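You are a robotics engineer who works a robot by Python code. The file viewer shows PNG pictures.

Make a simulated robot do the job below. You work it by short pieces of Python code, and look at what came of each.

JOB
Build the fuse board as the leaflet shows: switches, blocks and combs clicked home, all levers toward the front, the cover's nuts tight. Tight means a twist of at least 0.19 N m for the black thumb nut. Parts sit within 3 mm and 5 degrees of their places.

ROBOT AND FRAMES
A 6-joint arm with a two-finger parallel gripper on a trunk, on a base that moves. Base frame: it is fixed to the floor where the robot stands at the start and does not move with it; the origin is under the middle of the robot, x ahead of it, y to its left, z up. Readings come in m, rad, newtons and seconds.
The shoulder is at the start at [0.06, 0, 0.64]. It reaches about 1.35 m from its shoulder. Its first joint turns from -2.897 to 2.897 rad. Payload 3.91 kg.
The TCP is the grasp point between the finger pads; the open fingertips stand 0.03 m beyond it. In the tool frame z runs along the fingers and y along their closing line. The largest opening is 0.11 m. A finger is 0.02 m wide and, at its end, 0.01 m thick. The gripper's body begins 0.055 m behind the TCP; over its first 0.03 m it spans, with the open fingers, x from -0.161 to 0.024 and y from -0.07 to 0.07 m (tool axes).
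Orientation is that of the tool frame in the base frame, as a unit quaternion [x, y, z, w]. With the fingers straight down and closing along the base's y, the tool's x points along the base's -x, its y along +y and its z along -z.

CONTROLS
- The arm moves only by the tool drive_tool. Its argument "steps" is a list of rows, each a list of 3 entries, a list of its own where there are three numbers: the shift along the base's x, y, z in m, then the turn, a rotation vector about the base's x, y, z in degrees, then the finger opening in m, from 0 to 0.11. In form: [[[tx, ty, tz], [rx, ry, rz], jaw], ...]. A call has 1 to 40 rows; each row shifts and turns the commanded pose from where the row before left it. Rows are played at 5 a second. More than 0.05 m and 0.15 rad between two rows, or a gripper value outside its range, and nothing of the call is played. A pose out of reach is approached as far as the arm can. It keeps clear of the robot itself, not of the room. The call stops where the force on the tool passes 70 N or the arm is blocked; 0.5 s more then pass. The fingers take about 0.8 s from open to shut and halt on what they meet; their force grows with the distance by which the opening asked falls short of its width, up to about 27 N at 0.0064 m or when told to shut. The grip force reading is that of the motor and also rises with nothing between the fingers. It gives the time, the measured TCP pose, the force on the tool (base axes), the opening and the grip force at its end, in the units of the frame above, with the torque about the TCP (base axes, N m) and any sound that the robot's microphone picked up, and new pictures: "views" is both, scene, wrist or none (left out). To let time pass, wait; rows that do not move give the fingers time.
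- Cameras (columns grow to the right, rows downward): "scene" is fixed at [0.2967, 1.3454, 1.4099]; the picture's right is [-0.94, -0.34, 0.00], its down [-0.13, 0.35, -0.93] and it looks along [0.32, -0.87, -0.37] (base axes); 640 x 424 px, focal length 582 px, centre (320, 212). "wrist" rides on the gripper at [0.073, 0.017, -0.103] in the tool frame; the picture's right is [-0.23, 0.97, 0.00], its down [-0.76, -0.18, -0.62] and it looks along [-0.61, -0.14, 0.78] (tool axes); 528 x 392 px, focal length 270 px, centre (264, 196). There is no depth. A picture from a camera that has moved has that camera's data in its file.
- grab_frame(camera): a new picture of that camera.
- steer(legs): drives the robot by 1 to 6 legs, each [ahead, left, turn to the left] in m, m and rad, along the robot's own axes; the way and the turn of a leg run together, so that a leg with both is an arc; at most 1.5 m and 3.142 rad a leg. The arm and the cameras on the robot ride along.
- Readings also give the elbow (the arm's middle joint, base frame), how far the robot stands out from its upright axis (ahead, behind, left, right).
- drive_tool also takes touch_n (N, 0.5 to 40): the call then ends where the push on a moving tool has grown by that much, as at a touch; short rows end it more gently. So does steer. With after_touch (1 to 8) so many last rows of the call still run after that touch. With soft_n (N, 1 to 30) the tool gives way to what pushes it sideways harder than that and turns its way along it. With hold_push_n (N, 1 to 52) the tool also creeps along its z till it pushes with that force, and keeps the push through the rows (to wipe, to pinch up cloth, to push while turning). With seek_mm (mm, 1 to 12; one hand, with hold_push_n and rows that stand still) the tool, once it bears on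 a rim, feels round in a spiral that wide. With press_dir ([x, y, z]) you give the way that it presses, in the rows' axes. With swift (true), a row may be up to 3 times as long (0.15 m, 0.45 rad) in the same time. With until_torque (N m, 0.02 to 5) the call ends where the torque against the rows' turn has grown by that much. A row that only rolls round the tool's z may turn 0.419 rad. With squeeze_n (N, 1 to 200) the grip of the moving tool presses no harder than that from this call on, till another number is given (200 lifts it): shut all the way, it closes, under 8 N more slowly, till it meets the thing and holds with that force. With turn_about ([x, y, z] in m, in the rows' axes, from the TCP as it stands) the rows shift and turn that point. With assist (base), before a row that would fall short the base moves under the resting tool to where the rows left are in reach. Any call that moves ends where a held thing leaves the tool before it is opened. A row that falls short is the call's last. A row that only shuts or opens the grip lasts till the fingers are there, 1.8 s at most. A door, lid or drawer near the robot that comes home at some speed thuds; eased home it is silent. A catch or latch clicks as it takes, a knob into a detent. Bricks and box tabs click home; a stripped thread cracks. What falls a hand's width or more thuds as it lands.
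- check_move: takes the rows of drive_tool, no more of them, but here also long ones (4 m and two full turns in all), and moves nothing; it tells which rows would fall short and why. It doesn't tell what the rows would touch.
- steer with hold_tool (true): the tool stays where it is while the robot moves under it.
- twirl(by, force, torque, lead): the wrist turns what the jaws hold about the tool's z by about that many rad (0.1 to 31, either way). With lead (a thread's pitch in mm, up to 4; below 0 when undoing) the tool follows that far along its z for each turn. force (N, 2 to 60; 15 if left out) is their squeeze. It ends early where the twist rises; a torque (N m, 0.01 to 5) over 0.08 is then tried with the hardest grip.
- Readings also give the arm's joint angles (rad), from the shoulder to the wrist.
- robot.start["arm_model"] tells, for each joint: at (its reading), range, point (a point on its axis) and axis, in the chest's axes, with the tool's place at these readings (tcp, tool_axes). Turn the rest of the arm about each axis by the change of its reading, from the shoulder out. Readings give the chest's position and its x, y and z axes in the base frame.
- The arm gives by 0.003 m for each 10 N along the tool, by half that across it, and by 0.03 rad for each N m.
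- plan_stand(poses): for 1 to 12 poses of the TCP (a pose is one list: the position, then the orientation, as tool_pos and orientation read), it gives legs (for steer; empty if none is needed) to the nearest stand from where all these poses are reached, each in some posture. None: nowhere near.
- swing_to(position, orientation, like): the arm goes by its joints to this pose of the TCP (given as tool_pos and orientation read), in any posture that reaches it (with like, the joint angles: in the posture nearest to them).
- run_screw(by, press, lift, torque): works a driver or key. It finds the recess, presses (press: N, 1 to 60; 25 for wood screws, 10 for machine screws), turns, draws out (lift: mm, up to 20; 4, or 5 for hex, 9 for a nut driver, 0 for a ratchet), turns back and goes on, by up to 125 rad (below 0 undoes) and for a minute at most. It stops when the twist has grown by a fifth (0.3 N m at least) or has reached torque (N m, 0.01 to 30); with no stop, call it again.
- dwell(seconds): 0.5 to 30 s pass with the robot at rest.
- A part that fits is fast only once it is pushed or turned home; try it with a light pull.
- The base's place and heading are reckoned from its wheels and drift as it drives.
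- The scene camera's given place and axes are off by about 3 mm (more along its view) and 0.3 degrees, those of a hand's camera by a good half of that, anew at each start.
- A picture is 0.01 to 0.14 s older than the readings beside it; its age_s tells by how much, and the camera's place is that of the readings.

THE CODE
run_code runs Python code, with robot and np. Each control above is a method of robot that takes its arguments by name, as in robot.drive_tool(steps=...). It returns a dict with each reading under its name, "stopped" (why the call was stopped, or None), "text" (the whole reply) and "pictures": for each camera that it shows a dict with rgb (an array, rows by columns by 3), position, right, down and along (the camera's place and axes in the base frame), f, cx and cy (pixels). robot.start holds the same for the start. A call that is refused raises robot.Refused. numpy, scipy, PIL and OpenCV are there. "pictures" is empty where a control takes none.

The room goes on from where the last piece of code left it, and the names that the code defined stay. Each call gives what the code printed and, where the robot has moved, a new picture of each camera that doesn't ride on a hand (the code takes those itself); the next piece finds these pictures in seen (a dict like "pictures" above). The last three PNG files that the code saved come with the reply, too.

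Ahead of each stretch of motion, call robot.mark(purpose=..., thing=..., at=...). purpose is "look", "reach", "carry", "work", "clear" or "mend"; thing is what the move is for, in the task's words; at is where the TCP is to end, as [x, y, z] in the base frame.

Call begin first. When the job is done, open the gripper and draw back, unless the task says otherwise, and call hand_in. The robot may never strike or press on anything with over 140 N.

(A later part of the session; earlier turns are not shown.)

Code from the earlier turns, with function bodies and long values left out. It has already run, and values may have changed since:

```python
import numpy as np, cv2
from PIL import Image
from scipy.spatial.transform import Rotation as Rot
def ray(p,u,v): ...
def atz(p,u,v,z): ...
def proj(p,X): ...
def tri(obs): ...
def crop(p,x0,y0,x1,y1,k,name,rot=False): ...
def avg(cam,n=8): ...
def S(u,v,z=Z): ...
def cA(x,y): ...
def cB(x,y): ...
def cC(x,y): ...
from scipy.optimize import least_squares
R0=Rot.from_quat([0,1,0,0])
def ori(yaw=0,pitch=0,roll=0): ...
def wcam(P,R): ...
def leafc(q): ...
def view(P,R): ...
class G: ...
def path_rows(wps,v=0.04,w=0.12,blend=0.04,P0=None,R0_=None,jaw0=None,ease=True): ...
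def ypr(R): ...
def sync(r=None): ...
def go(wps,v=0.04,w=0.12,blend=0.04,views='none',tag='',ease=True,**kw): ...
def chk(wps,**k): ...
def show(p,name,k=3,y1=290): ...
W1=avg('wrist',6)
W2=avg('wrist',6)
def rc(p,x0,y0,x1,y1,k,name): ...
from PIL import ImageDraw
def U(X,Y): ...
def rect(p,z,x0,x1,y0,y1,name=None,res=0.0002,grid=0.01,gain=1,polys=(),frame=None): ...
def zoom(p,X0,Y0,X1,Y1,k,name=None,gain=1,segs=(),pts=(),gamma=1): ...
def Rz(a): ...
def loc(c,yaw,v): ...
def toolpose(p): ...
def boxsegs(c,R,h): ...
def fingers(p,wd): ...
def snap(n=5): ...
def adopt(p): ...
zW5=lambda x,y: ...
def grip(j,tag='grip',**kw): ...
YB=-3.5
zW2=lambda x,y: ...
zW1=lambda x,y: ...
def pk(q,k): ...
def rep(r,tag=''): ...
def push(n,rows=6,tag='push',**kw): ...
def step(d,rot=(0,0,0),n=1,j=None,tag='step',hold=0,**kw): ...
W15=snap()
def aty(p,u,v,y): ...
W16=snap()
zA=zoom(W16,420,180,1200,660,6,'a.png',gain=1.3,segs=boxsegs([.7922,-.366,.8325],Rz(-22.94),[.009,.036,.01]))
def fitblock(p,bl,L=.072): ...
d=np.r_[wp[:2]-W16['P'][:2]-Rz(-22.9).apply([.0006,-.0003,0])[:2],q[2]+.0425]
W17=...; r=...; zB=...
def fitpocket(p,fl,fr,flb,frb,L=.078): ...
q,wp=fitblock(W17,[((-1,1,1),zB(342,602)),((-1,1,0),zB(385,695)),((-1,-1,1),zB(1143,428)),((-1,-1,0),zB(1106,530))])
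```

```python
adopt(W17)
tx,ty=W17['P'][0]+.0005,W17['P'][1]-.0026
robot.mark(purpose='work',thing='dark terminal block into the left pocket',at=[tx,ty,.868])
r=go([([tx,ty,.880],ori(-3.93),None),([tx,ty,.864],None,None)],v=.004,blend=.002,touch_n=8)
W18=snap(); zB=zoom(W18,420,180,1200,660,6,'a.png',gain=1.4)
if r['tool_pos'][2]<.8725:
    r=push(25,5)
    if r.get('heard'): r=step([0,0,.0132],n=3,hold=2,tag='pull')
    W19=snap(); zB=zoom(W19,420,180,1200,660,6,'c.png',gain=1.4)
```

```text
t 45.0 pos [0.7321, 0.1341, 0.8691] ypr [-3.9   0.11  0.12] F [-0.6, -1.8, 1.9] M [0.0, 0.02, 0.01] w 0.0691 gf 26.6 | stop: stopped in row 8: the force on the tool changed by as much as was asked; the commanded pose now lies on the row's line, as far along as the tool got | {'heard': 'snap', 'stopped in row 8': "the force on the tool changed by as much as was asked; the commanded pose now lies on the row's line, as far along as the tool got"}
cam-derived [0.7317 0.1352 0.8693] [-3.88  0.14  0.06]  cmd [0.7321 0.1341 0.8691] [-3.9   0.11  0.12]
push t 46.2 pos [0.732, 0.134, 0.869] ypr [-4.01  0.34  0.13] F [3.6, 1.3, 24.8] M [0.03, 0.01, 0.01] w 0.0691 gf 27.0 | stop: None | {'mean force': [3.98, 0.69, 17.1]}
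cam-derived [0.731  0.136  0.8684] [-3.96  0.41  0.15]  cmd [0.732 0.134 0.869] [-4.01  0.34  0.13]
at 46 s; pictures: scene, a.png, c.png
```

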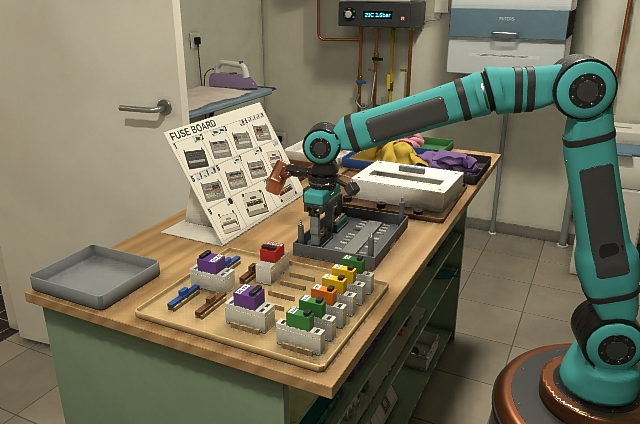

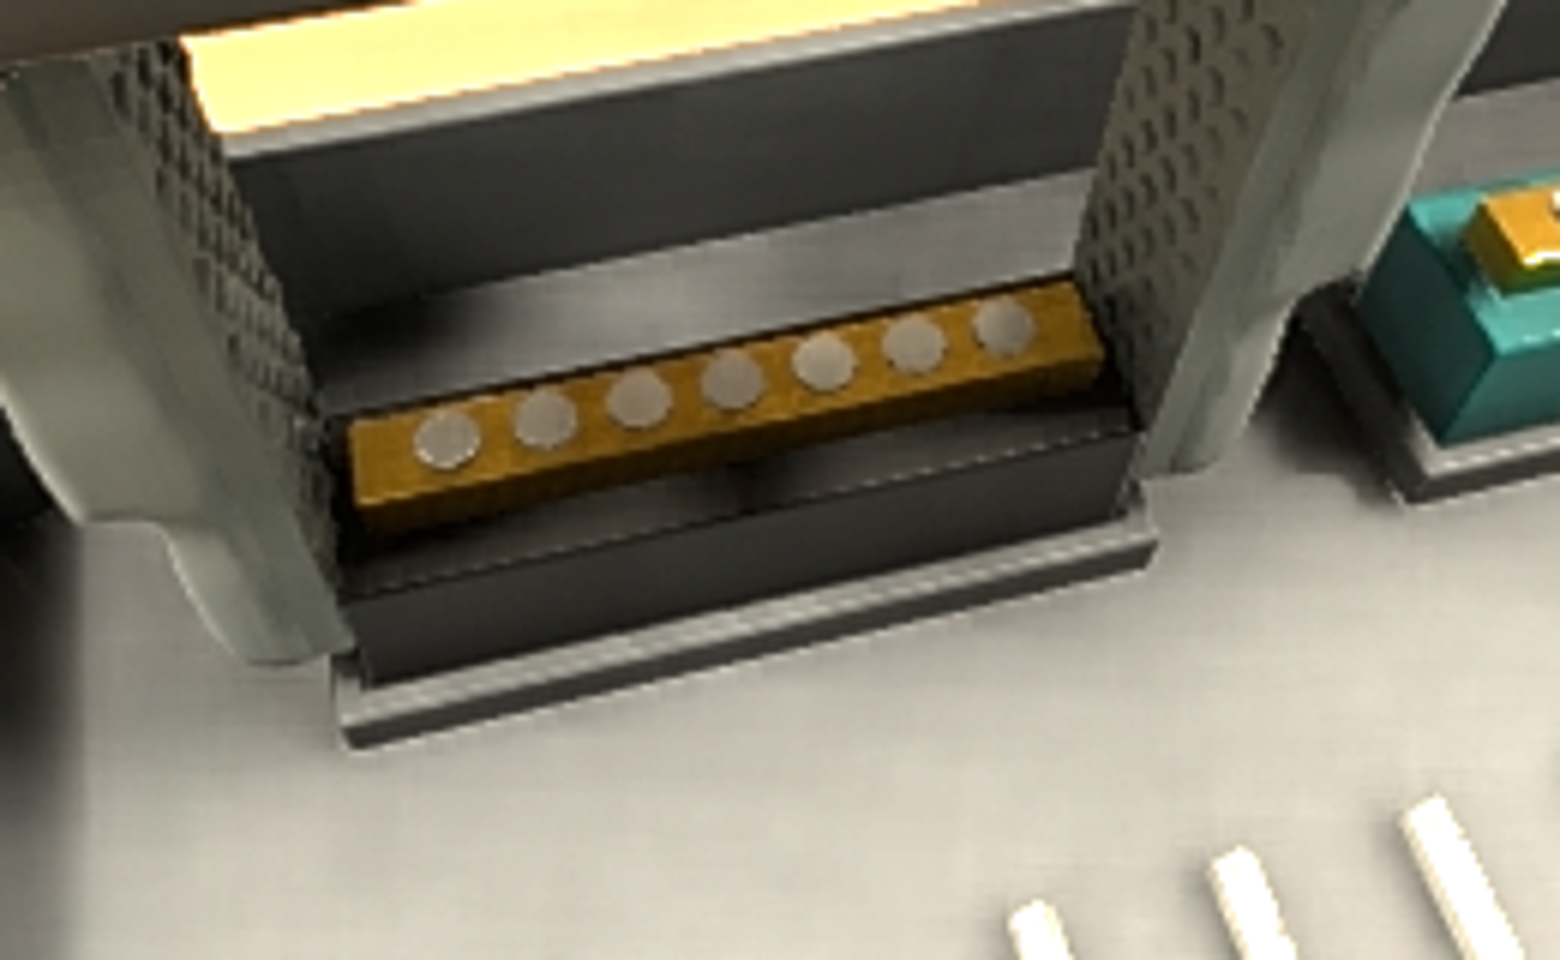

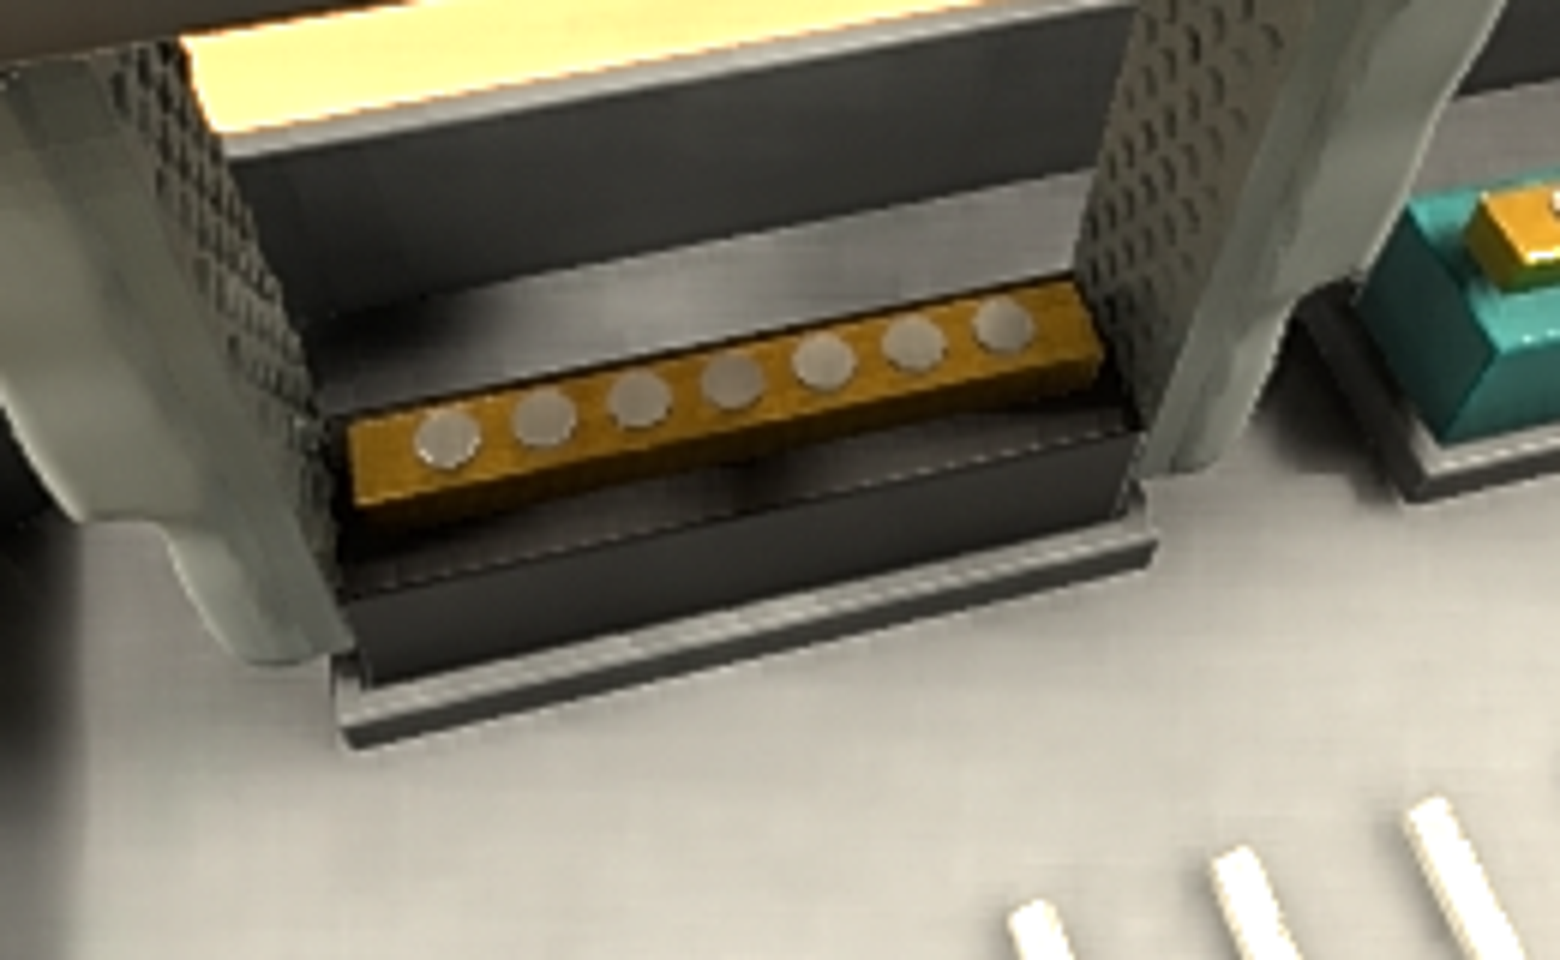

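```python
r=step([0,0,.0132],n=3,hold=2,tag='pull')
zA=zoom(W1,440,140,1040,420,8,'a.png',gamma=1.6); zB=zoom(W1,330,500,810,870,9,'b.png',gamma=1.6); zC=zoom(W1,780,500,1260,870,9,'c.png',gamma=1.6)
```

```text
pull t 47.3 pos [0.732, 0.1341, 0.869] ypr [-4.01  0.34  0.13] F [3.9, 1.3, -4.8] M [0.05, -0.21, -0.02] w 0.0691 gf 27.7 | stop: None | {'mean force': [3.28, 0.74, -5.02]}
at 47 s; pictures: scene, a.png, b.png, c.png
```

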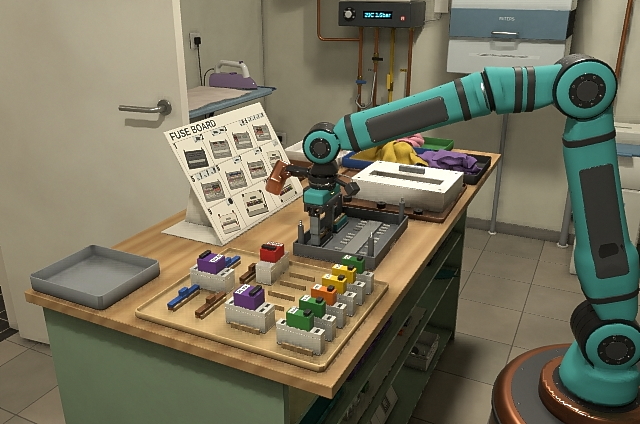

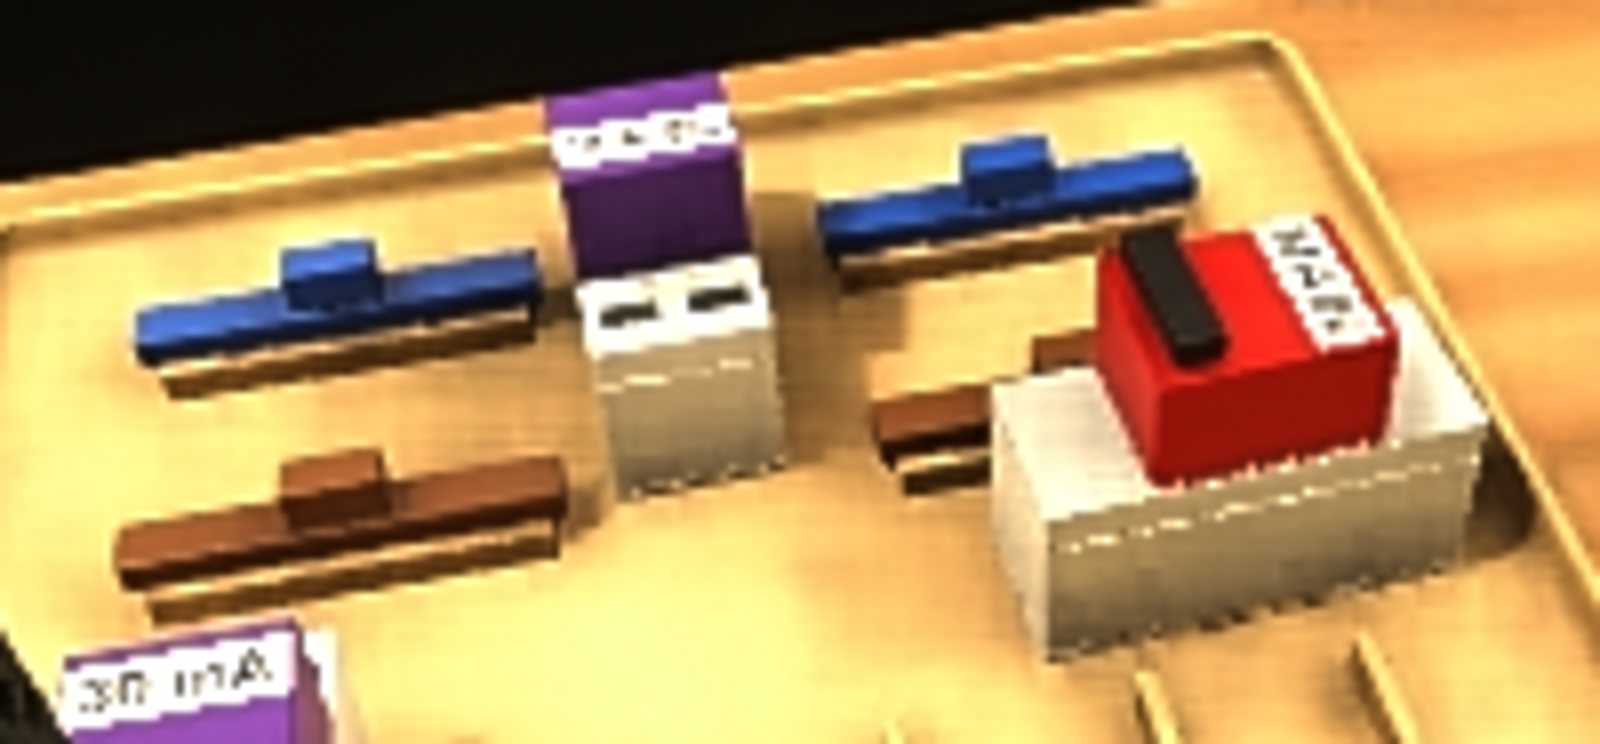

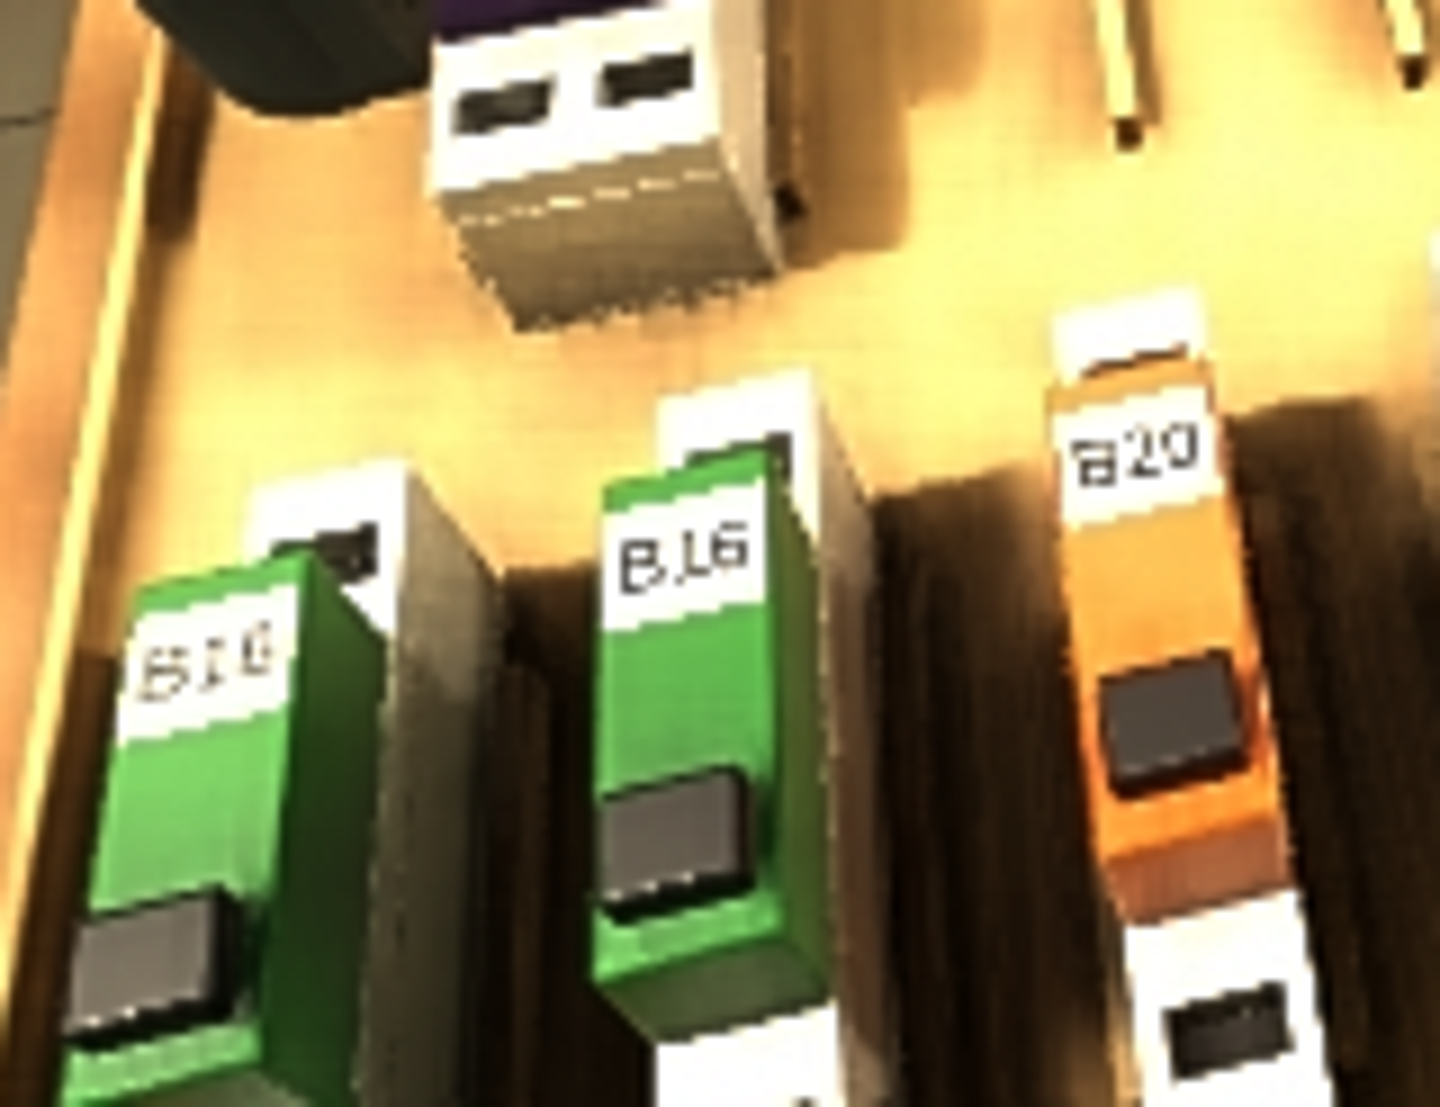

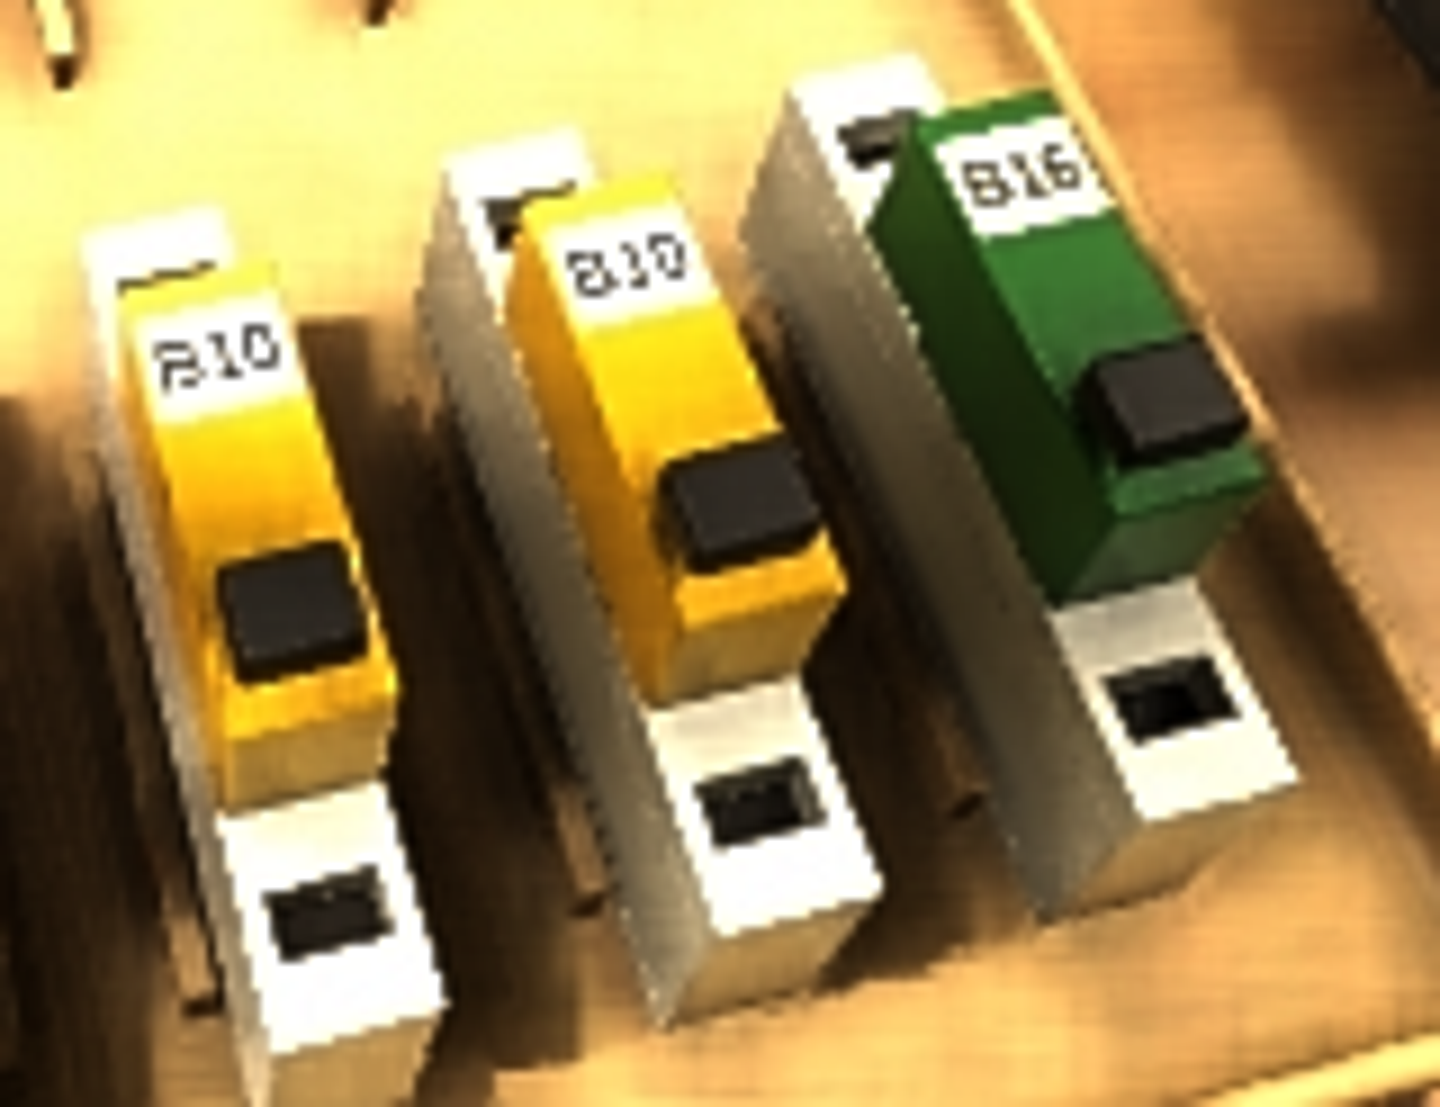

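```python
# codes: n=nose top, m=nose foot, t=body top, b=body bottom ; B/F back(label)/front(lever) ; L/R
def swpt(code,D,W):
    L,Ln,H1,H2=D; a=(Ln if code[0] in 'nm' else L)/2*(1 if code[1]=='B' else -1)
    return np.array([a,W/2*(1 if code[2]=='L' else -1),{'n':H2,'m':H1,'t':H1,'b':0}[code[0]]])
def O(z,**k): return {c:z(*v) for c,v in k.items()}
OB={'g3':O(zC,nBL=(918,119),nBR=(1052,88),nFL=(1118,517),nFR=(1266,480),mFL=(1053,610),mFR=(1195,578),tBL=(790,80),tBR=(918,52),tFL=(1143,822),tFR=(1302,780),bFL=(1040,925),bFR=(1183,887),bBL=(742,225)),
'y2':O(zC,nBL=(522,208),nBR=(668,172),nFL=(682,632),nFR=(848,590),mFL=(648,712),mFR=(803,677),tBL=(443,157),tBR=(578,125),tFL=(714,937),tFR=(884,893),bFL=(663,1030),bFR=(815,992)),
'y1':O(zC,nBL=(122,298),nBR=(272,262),nFL=(222,737),nFR=(398,692),mFL=(220,817),mFR=(386,780),tBL=(82,235),tBR=(222,203),tFL=(268,1055),tFR=(447,1007)),
'or':O(zB,nBL=(1047,392),nBR=(1210,355),nFL=(1103,860),nFR=(1285,815),mFL=(1124,928),mFR=(1295,888),tBL=(1052,317),tBR=(1197,285)),
'g2':O(zB,nBL=(603,487),nBR=(773,440),nFL=(590,982),nFR=(781,935),mFL=(658,1045),mFR=(832,1003),tBL=(658,400),tBR=(812,366)),
'g1':O(zB,nBL=(137,590),nBR=(309,545),nFL=(62,1105),nFR=(258,1063),tBL=(250,492),tBR=(410,457)),
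'main':O(zA,nFR=(1161,385),nBR=(1398,337),nBL=(1325,213),nFL=(1099,250),mFR=(1150,490),mBR=(1385,440),tFR=(1045,520),tBR=(1489,420),tFL=(992,385),tBL=(1406,295),bFR=(1045,662),bBR=(1460,565)),
'pf':O(zA,nBL=(741,145),nBR=(563,180),tBL=(772,320),tBR=(590,358),bBL=(786,465),bBR=(617,500),mBL=(750,255),mBR=(578,285)),
'pn':{**O(zB,tFL=(432,197),tFR=(720,137),bFL=(515,332),bFR=(782,272)),**O(zA,nBL=(66,657),nBR=(297,617))}}
names=list(OB); init={'g3':(.6,.32,-6),'y2':(.6,.37,-6),'y1':(.6,.42,-6),'or':(.6,.46,-6),'g2':(.6,.51,-6),'g1':(.6,.56,-6),'main':(.78,.34,-96),'pf':(.87,.42,174),'pn':(.73,.53,-6)}
wide=lambda n:n in('main','pf','pn')
for z0 in (.8225,):
    def res(q):
        o=[]
        for i,n in enumerate(names):
            for c,uv in OB[n].items(): o+=list(proj(W1,loc([q[6+3*i],q[7+3*i],z0],q[8+3*i],swpt(c,q[:4],q[5] if wide(n) else q[4])))-uv)
        return o
    r=least_squares(res,np.r_[.082,.045,.044,.068,.0178,.0358,np.ravel([init[n] for n in names])]); print(z0,r.x[:6],np.std(r.fun))
    SW={n:r.x[6+3*i:9+3*i] for i,n in enumerate(names)}; D=r.x[:4]
for n in names: print(n,SW[n])
print('lever',atz(W1,*zC(1085,362),.8225+D[3]+.005),atz(W1,*zC(1247,415),.8225+D[3]+.005))
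print('hole',[Rz(-SW['y2'][2]).apply(atz(W1,*zC(*a),.8225+D[2])-np.r_[SW['y2'][:2],0]) for a in ((693,784),(800,756),(824,820),(716,849))])
rect(W2,.8315,-.05,.05,-.125,.125,'a.png',frame=((.6476,.0895),-3.5),res=.00016)
```

```text
0.8225 [0.0864 0.0451 0.0407 0.0676 0.0176 0.036 ] 0.3311726240528705
g3 [ 0.597   0.3276 -6.3458]
y2 [ 0.6016  0.3743 -5.9672]
y1 [ 0.6067  0.4209 -6.2161]
or [ 0.6114  0.4674 -5.7331]
g2 [ 0.6166  0.5143 -6.1475]
g1 [ 0.6215  0.5608 -5.7661]
main [  0.7784   0.3301 -93.0172]
pf [  0.8746   0.4223 176.0456]
pn [ 0.7379  0.5215 -5.8356]
lever [0.5887 0.3346 0.8951] [0.5787 0.3223 0.8951]
hole [array([-0.0298,  0.0063,  0.8632]), array([-0.0297, -0.0058,  0.8632]), array([-0.0358, -0.0056,  0.8632]), array([-0.0359,  0.0063,  0.8632])]
at 47 s; pictures: a.png
```

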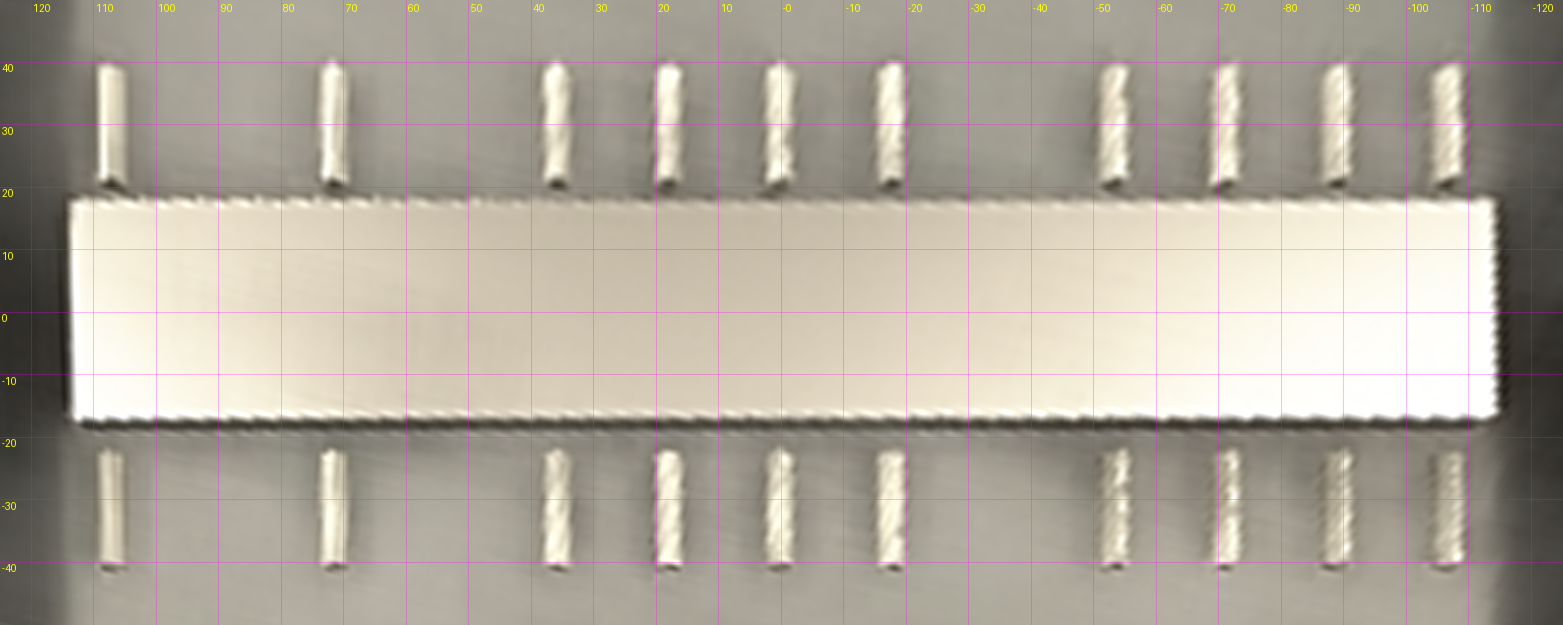

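```python
from scipy.ndimage import map_coordinates, gaussian_filter
def box(c,h,R=None): return (np.array(c,float),np.array(h,float),R or Rot.identity())
def place(bx,P,R): return [(np.array(P)+R.apply(c),h,R*r) for c,h,r in bx]
def hits(o,X,bx,eps=.0004):
    m=np.zeros(len(X),bool)
    for c,h,R in bx:
        a=R.inv().apply(o-c); d=R.inv().apply(X-o); hh=np.maximum(h-eps,1e-5)
        with np.errstate(divide='ignore',invalid='ignore'):
            t1=(-hh-a)/d; t2=(hh-a)/d
        tn=np.nanmax(np.minimum(t1,t2),1); tf=np.nanmin(np.maximum(t1,t2),1)
        m|=(tn<tf)&(tn<1)&(tf>0)
    return m
def handboxes(p,wd):
    b=[box([0,0,-.085],[.0245,.08,.031])]
    for s in (-1,1): b+=[box([0,s*(wd/2+.0065),0],[.0112,.0065,.0312]),box([0,s*(wd/2+.012),-.02],[.0112,.012,.034])]
    return place(b,p['P'],p['R'])
def edgepts(segs,ds=.002):
    X=[];T=[]
    for a,b in segs:
        a=np.array(a,float);b=np.array(b,float);L=np.linalg.norm(b-a);n=max(int(L/ds),2)
        for t in (np.arange(n)+.5)/n:
            if min(t,1-t)*L>.0008: X.append(a+t*(b-a));T.append((b-a)/L)
    return np.array(X),np.array(T)
def bsegs(bx): return [s for c,h,R in bx for s in boxsegs(c,R,h)]
def efit(p,segs,own,q0,occ=(),R_pre=None,free=(1,1,1,1,0,0),rad=(6,4,2.5,1.8),prior=(.01,.01,.004,10,3,3),name=None,win=None,k=6,gain=1.2,ds=.002,quiet=False):
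    "edge fit. q = x,y,z,yaw,pitch(about y),roll(about x)"
    X,T=edgepts(segs,ds); q=np.array(list(q0)+[0]*(6-len(q0)),float); qi=q.copy(); fr=np.array(free,bool)
    im=np.sqrt(p['rgb'].astype(float)/255); im=np.stack([gaussian_filter(im[...,c],.6) for c in range(3)],-1)
    RR=lambda q:Rot.from_euler('ZYX',q[3:6],degrees=True)
    Hh,Ww=im.shape[:2]
    for rd in rad:
        R=RR(q); Xw=q[:3]+R.apply(X); uv=proj(p,Xw)
        vis=~hits(np.array(p['position']),Xw,list(place(own,q[:3],R))+list(occ))&(uv[:,0]>4)&(uv[:,0]<Ww-4)&(uv[:,1]>4)&(uv[:,1]<Hh-4)
        t=proj(p,Xw+R.apply(T)*1e-4)-uv; t/=np.linalg.norm(t,axis=1)[:,None]+1e-12; n=np.c_[-t[:,1],t[:,0]]
        s=np.arange(-rd,rd+.01,.1); uvv,nv,tv,Xv=uv[vis],n[vis],t[vis],X[vis]
        def samp(off):
            o=0
            for tt in (-1,0,1):
                c=uvv[:,None,:]+nv[:,None,:]*(s+off)[None,:,None]+tv[:,None,:]*tt-.5
                o=o+np.stack([map_coordinates(im[...,ch],[c[...,1],c[...,0]],order=1,mode='nearest') for ch in range(3)],-1)
            return o/3
        g=np.linalg.norm(samp(.6)-samp(-.6),axis=-1); gw=g*np.exp(-.5*(s/(rd*.9))**2)
        j=gw.argmax(1)
        for _ in range(10):
            ii=np.arange(len(j)); jl=np.maximum(j-1,0); jr=np.minimum(j+1,len(s)-1); j=np.where(g[ii,jr]>g[ii,j],jr,np.where(g[ii,jl]>g[ii,j],jl,j))
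        gm=g[np.arange(len(j)),j]; ok=(gm>.025)&(j>0)&(j<len(s)-1); tgt=uvv+nv*s[j][:,None]; wt=np.minimum(gm/.1,1)
        def res(v):
            qq=q.copy(); qq[fr]=v
            return np.r_[(((proj(p,qq[:3]+RR(qq).apply(Xv[ok]))-tgt[ok])*nv[ok]).sum(1))*wt[ok],((qq-qi)/np.array(prior))[fr]]
        r=least_squares(res,q[fr],loss='cauchy',f_scale=max(rd/5,.4),x_scale=np.array([.001,.001,.001,1,1,1])[fr]); q[fr]=r.x
    if not quiet: print('fit',q,'n',ok.sum(),'/',vis.sum(),'med',np.median(np.abs(r.fun)).round(2))
    if name:
        Xw=q[:3]+RR(q).apply(Xv); uv=proj(p,Xw)
        if win is None:
            XY=np.c_[(528-uv[:,0])*3,(290-uv[:,1])*3]; win=(max(XY[:,0].min()-90,0),max(XY[:,1].min()-60,0),min(XY[:,0].max()+90,1584),min(XY[:,1].max()+60,870))
        k=int(min(k,1500/((win[2]-win[0])/3),1100/((win[3]-win[1])/3)))
        G.z=zoom(p,*win,k,name,gain=gain); I=Image.open(name); d=ImageDraw.Draw(I); a0,a1,k=G.zo
        for u,v in uv: x,y=(528-u-a0)*k,(290-v-a1)*k; d.ellipse([x-1.5,y-1.5,x+1.5,y+1.5],fill=(0,255,255))
        I.save(name)
    return q
SL,SN,H1,H2=.086,.045,.041,.068
def swboxes(W): return [box([0,0,H1/2],[SL/2,W/2,H1/2]),box([0,0,(H1+H2)/2],[SN/2,W/2,(H2-H1)/2]),box([-.013,0,H2+.0025],[.0045,W/2-.002,.0025])]
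def swsegs(W):
    b=swboxes(W); s=bsegs(b[1:2])
    for a in bsegs(b[:1]):
        if abs(a[0][2]-H1)<1e-6 and abs(a[1][2]-H1)<1e-6 and abs(a[0][0]-a[1][0])>.01:
            y=a[0][1]; s+=[np.array([[-SL/2,y,H1],[-SN/2,y,H1]]),np.array([[SN/2,y,H1],[SL/2,y,H1]])]
        elif a[0][2]+a[1][2]>1e-6: s.append(a)
    return s
WN,WW=.0176,.0356
for n in ('y2','main'): efit(W1,swsegs(WW if wide(n) else WN),swboxes(WW if wide(n) else WN),[*SW[n][:2],.8225,SW[n][2]],free=(1,1,0,1,0,0),rad=(2.5,1.8))
G.P=np.array([.7315,.1352,.869]); G.R=ori(-4,.3,.1)
robot.mark(purpose='clear',thing='dark terminal block',at=[.7315,.135,.94])
r=grip(.082,'open')
robot.mark(purpose='reach',thing='red MAIN switch',at=[.778,.330,.899])
r=go([([.7315,.1352,.955],None,.082),([.778,.33,.96],ori(-3),.064),([.778,.33,.94],None,None)],blend=.035)
W20=snap(); show(W20,'a.png')
q=efit(W20,swsegs(WW),swboxes(WW),[*SW['main'][:2],.8225,SW['main'][2]],occ=handboxes(W20,.064),name='b.png')
```

```text
fit [ 0.6016  0.3744  0.8225 -5.8952  0.      0.    ] n 235 / 241 med 0.19
fit [  0.7775   0.3303   0.8225 -92.5512   0.       0.    ] n 273 / 281 med 0.18
open t 48.8 pos [0.7319, 0.1344, 0.8687] ypr [-4.01  0.23  0.01] F [0.7, -0.5, -0.7] M [0.0, 0.02, -0.05] w 0.0821 gf 0.1 | stop: None | {'mean force': [0.18, -0.05, 0.06]}
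 t 51.3 pos [0.7779, 0.3297, 0.9408] ypr [-2.98 -0.56 -0.47] F [0.3, 0.2, -0.3] M [0.0, 0.05, 0.0] w 0.0636 gf 0.2 | stop: None | {}
cam-derived [0.7768 0.3298 0.9406] [-3.01 -0.44 -0.36]  cmd [0.778 0.33  0.94 ] [-3. -0.  0.]
fit [  0.773    0.3319   0.8253 -93.2157   0.       0.    ] n 228 / 234 med 0.2
at 51 s; pictures: scene, a.png, b.png
```

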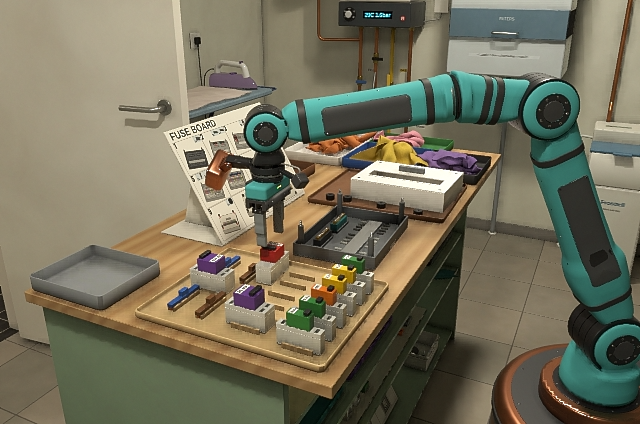

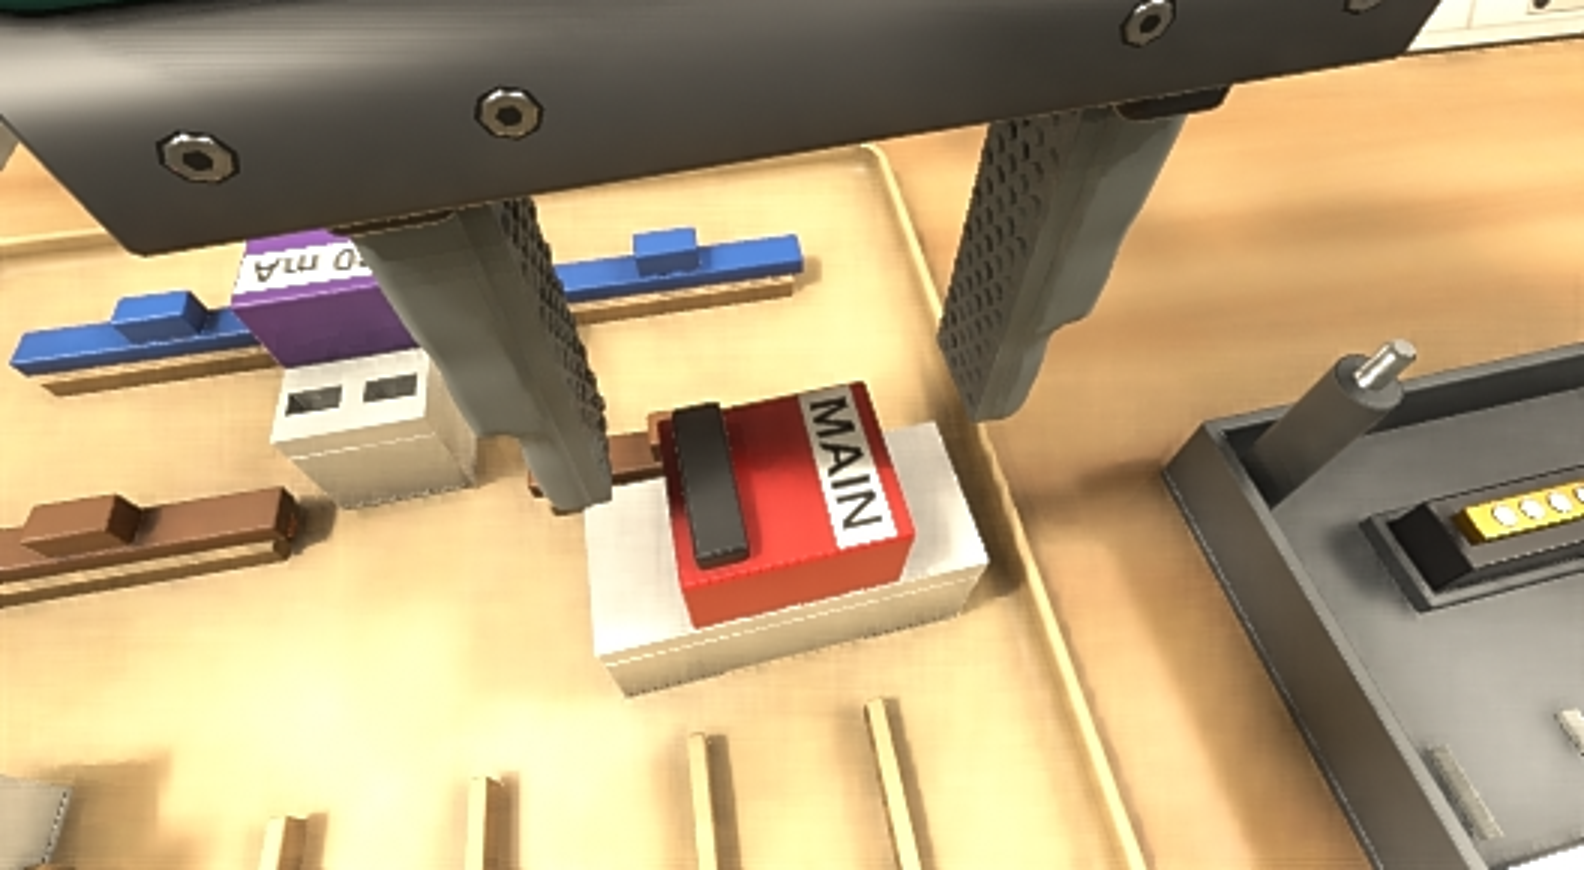

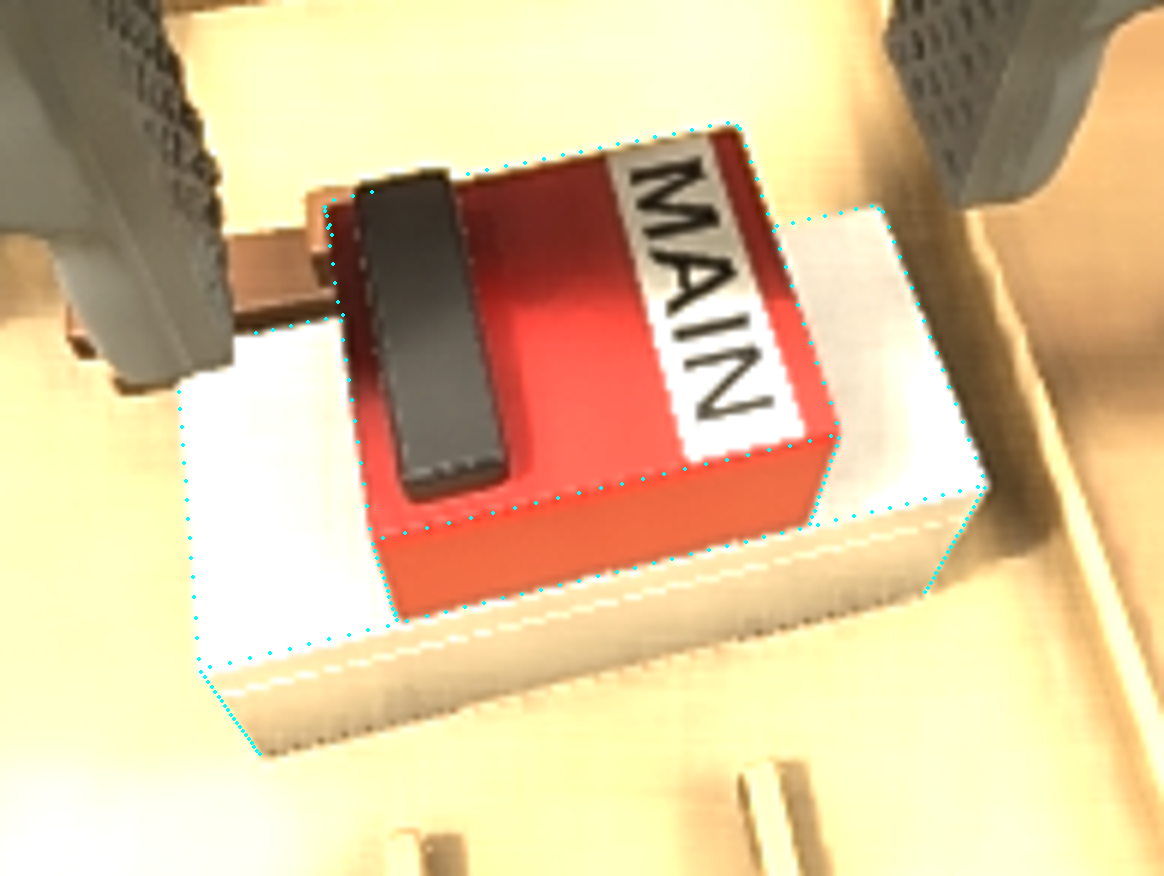

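```python
BC=np.array([.6478,.0886]); YB=-3.5
def slot(y,x=0): return BC+Rz(YB).apply([x,y,0])[:2]
adopt(W20)
r=go([([.7735,.3318,.901],ori(-3.2),.060)],v=.02)
r=grip(0)
W21=snap()
def inhand(p,q):
    Rh=p['R']*R0.inv(); return Rh.inv().apply(q[:3]-p['P']), (Rh.inv()*Rot.from_euler('ZYX',q[3:6],degrees=True))
q=efit(W21,swsegs(WW),swboxes(WW),[.7735,.3318,.8245,-93.2],occ=handboxes(W21,.045),name='b.png')
ih=inhand(W21,q); print(ih[0],ih[1].as_euler('ZYX',degrees=True))
s=slot(.090); print(s)
if .039<r['grip_width']<.047:
    robot.mark(purpose='carry',thing='red MAIN switch',at=[s[0],s[1],.905])
    r=go([([.7735,.3318,.995],None,None),([s[0]+.01,s[1]+.01,1.0],ori(86.5),None),([s[0],s[1],.975],None,None),([s[0],s[1],.925],None,None)],blend=.03,w=.14)
    W22=snap(); show(W22,'a.png')
```

```text
t 52.5 pos [0.774, 0.3316, 0.9023] ypr [-2.98  0.22  0.35] F [-0.6, 0.7, 0.0] M [-0.01, 0.01, -0.01] w 0.0605 gf 0.1 | stop: None | {}
grip t 53.8 pos [0.7744, 0.3318, 0.9024] ypr [-2.98  0.11  0.35] F [0.4, 0.3, -0.2] M [0.02, -0.03, 0.01] w 0.0446 gf 27.1 | stop: None | {'mean force': [-0.11, -0.33, 0.11]}
cam-derived [0.7735 0.3319 0.9025] [-3.07  0.11  0.27]  cmd [0.7735 0.3318 0.901 ] [-3.2 -0.   0. ]
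fit [  0.773    0.3321   0.827  -93.2223   0.       0.    ] n 196 / 205 med 0.34
[-0.0006 -0.0002 -0.0754] [-90.1563  -0.274   -0.1065]
[0.6533 0.1784]
 t 57.8 pos [0.6542, 0.1777, 0.9272] ypr [86.11  0.08  0.08] F [0.5, 1.0, -2.7] M [0.03, 0.0, 0.02] w 0.0446 gf 26.9 | stop: None | {}
cam-derived [0.6513 0.1782 0.9271] [86.19  0.12  0.12]  cmd [0.6533 0.1784 0.925 ] [86.5 -0.   0. ]
at 58 s; pictures: scene, b.png, a.png
```

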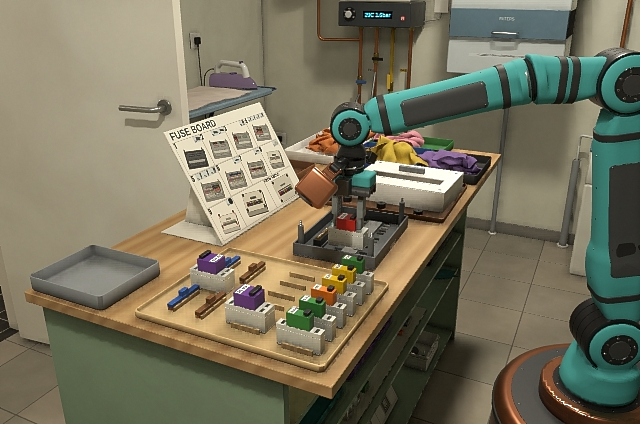

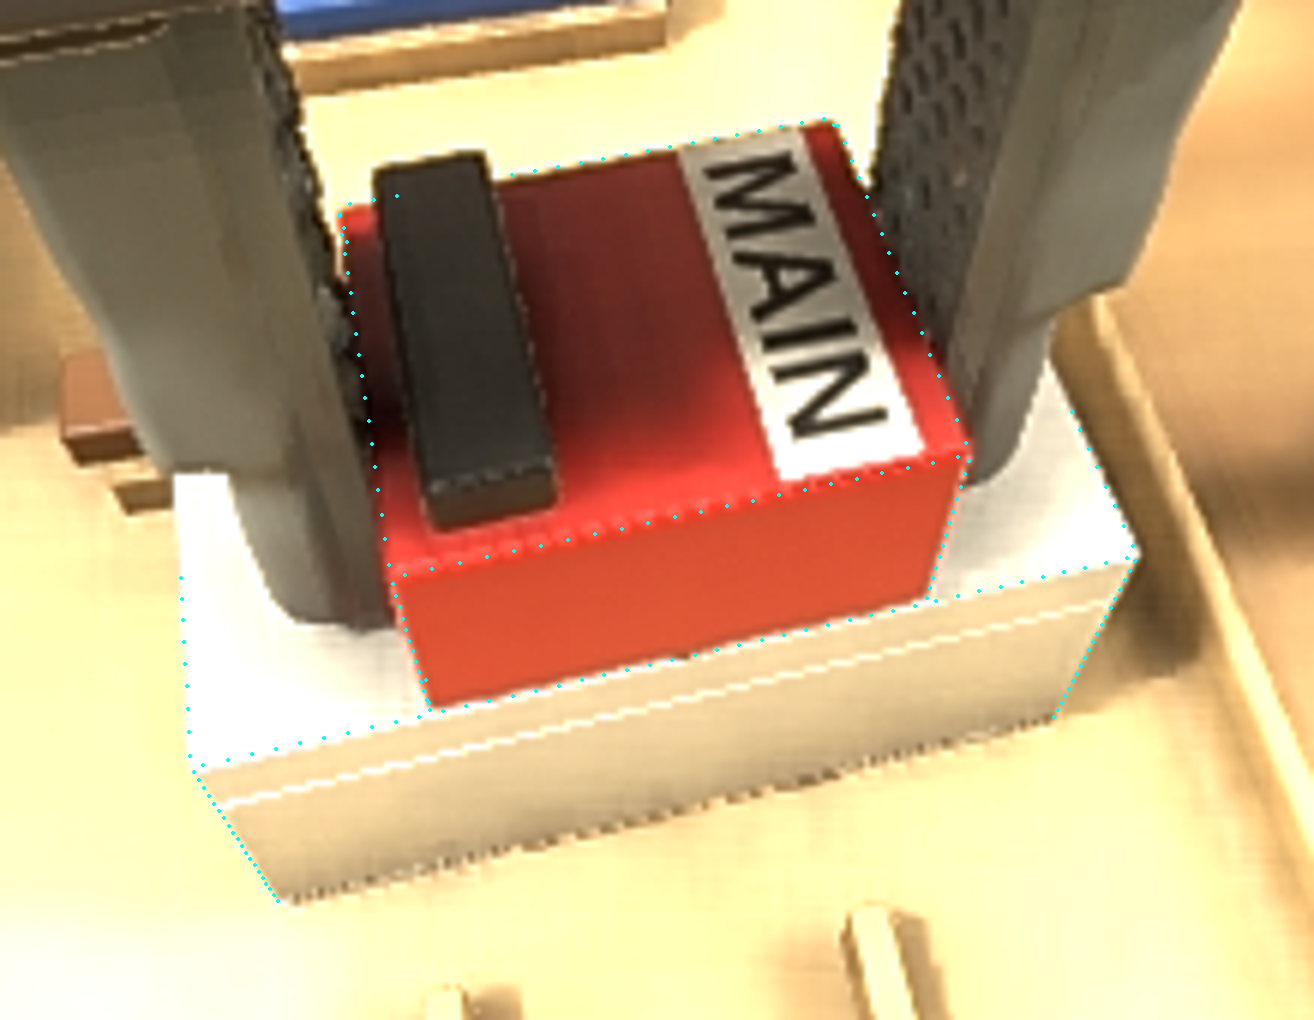

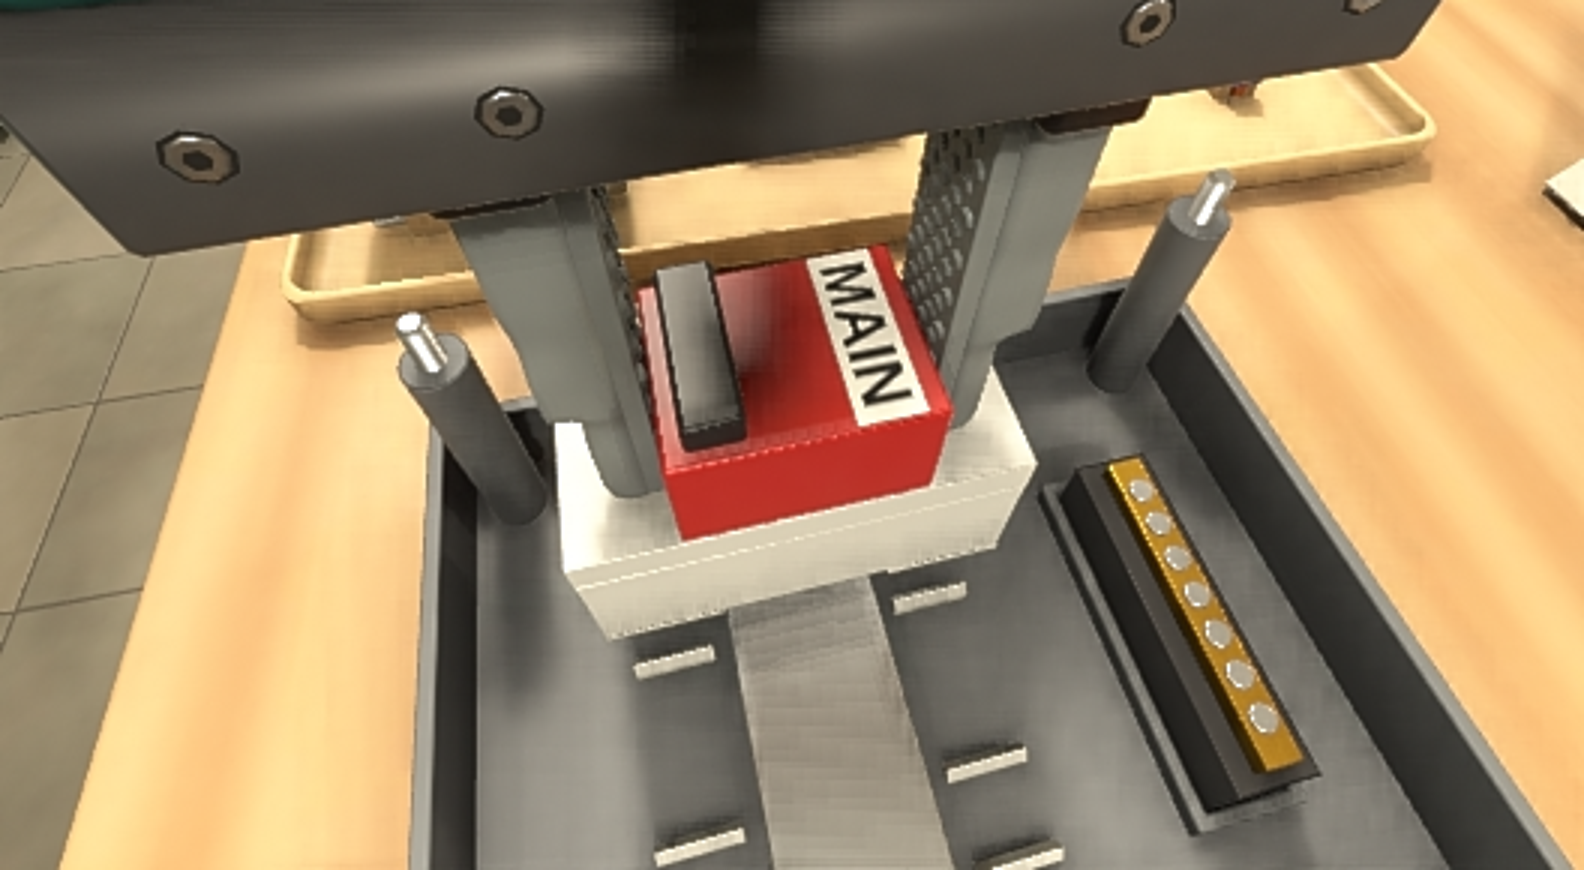

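```python
zA=zoom(W22,570,500,1110,870,9,'a.png',gain=1.1)
zB=zoom(W22,360,140,1260,560,5,'b.png',gain=1.1)
zC=zoom(W20,1140,320,1584,870,6,'c.png',gain=1.1)
```

```text
at 58 s; pictures: a.png, b.png, c.png
```

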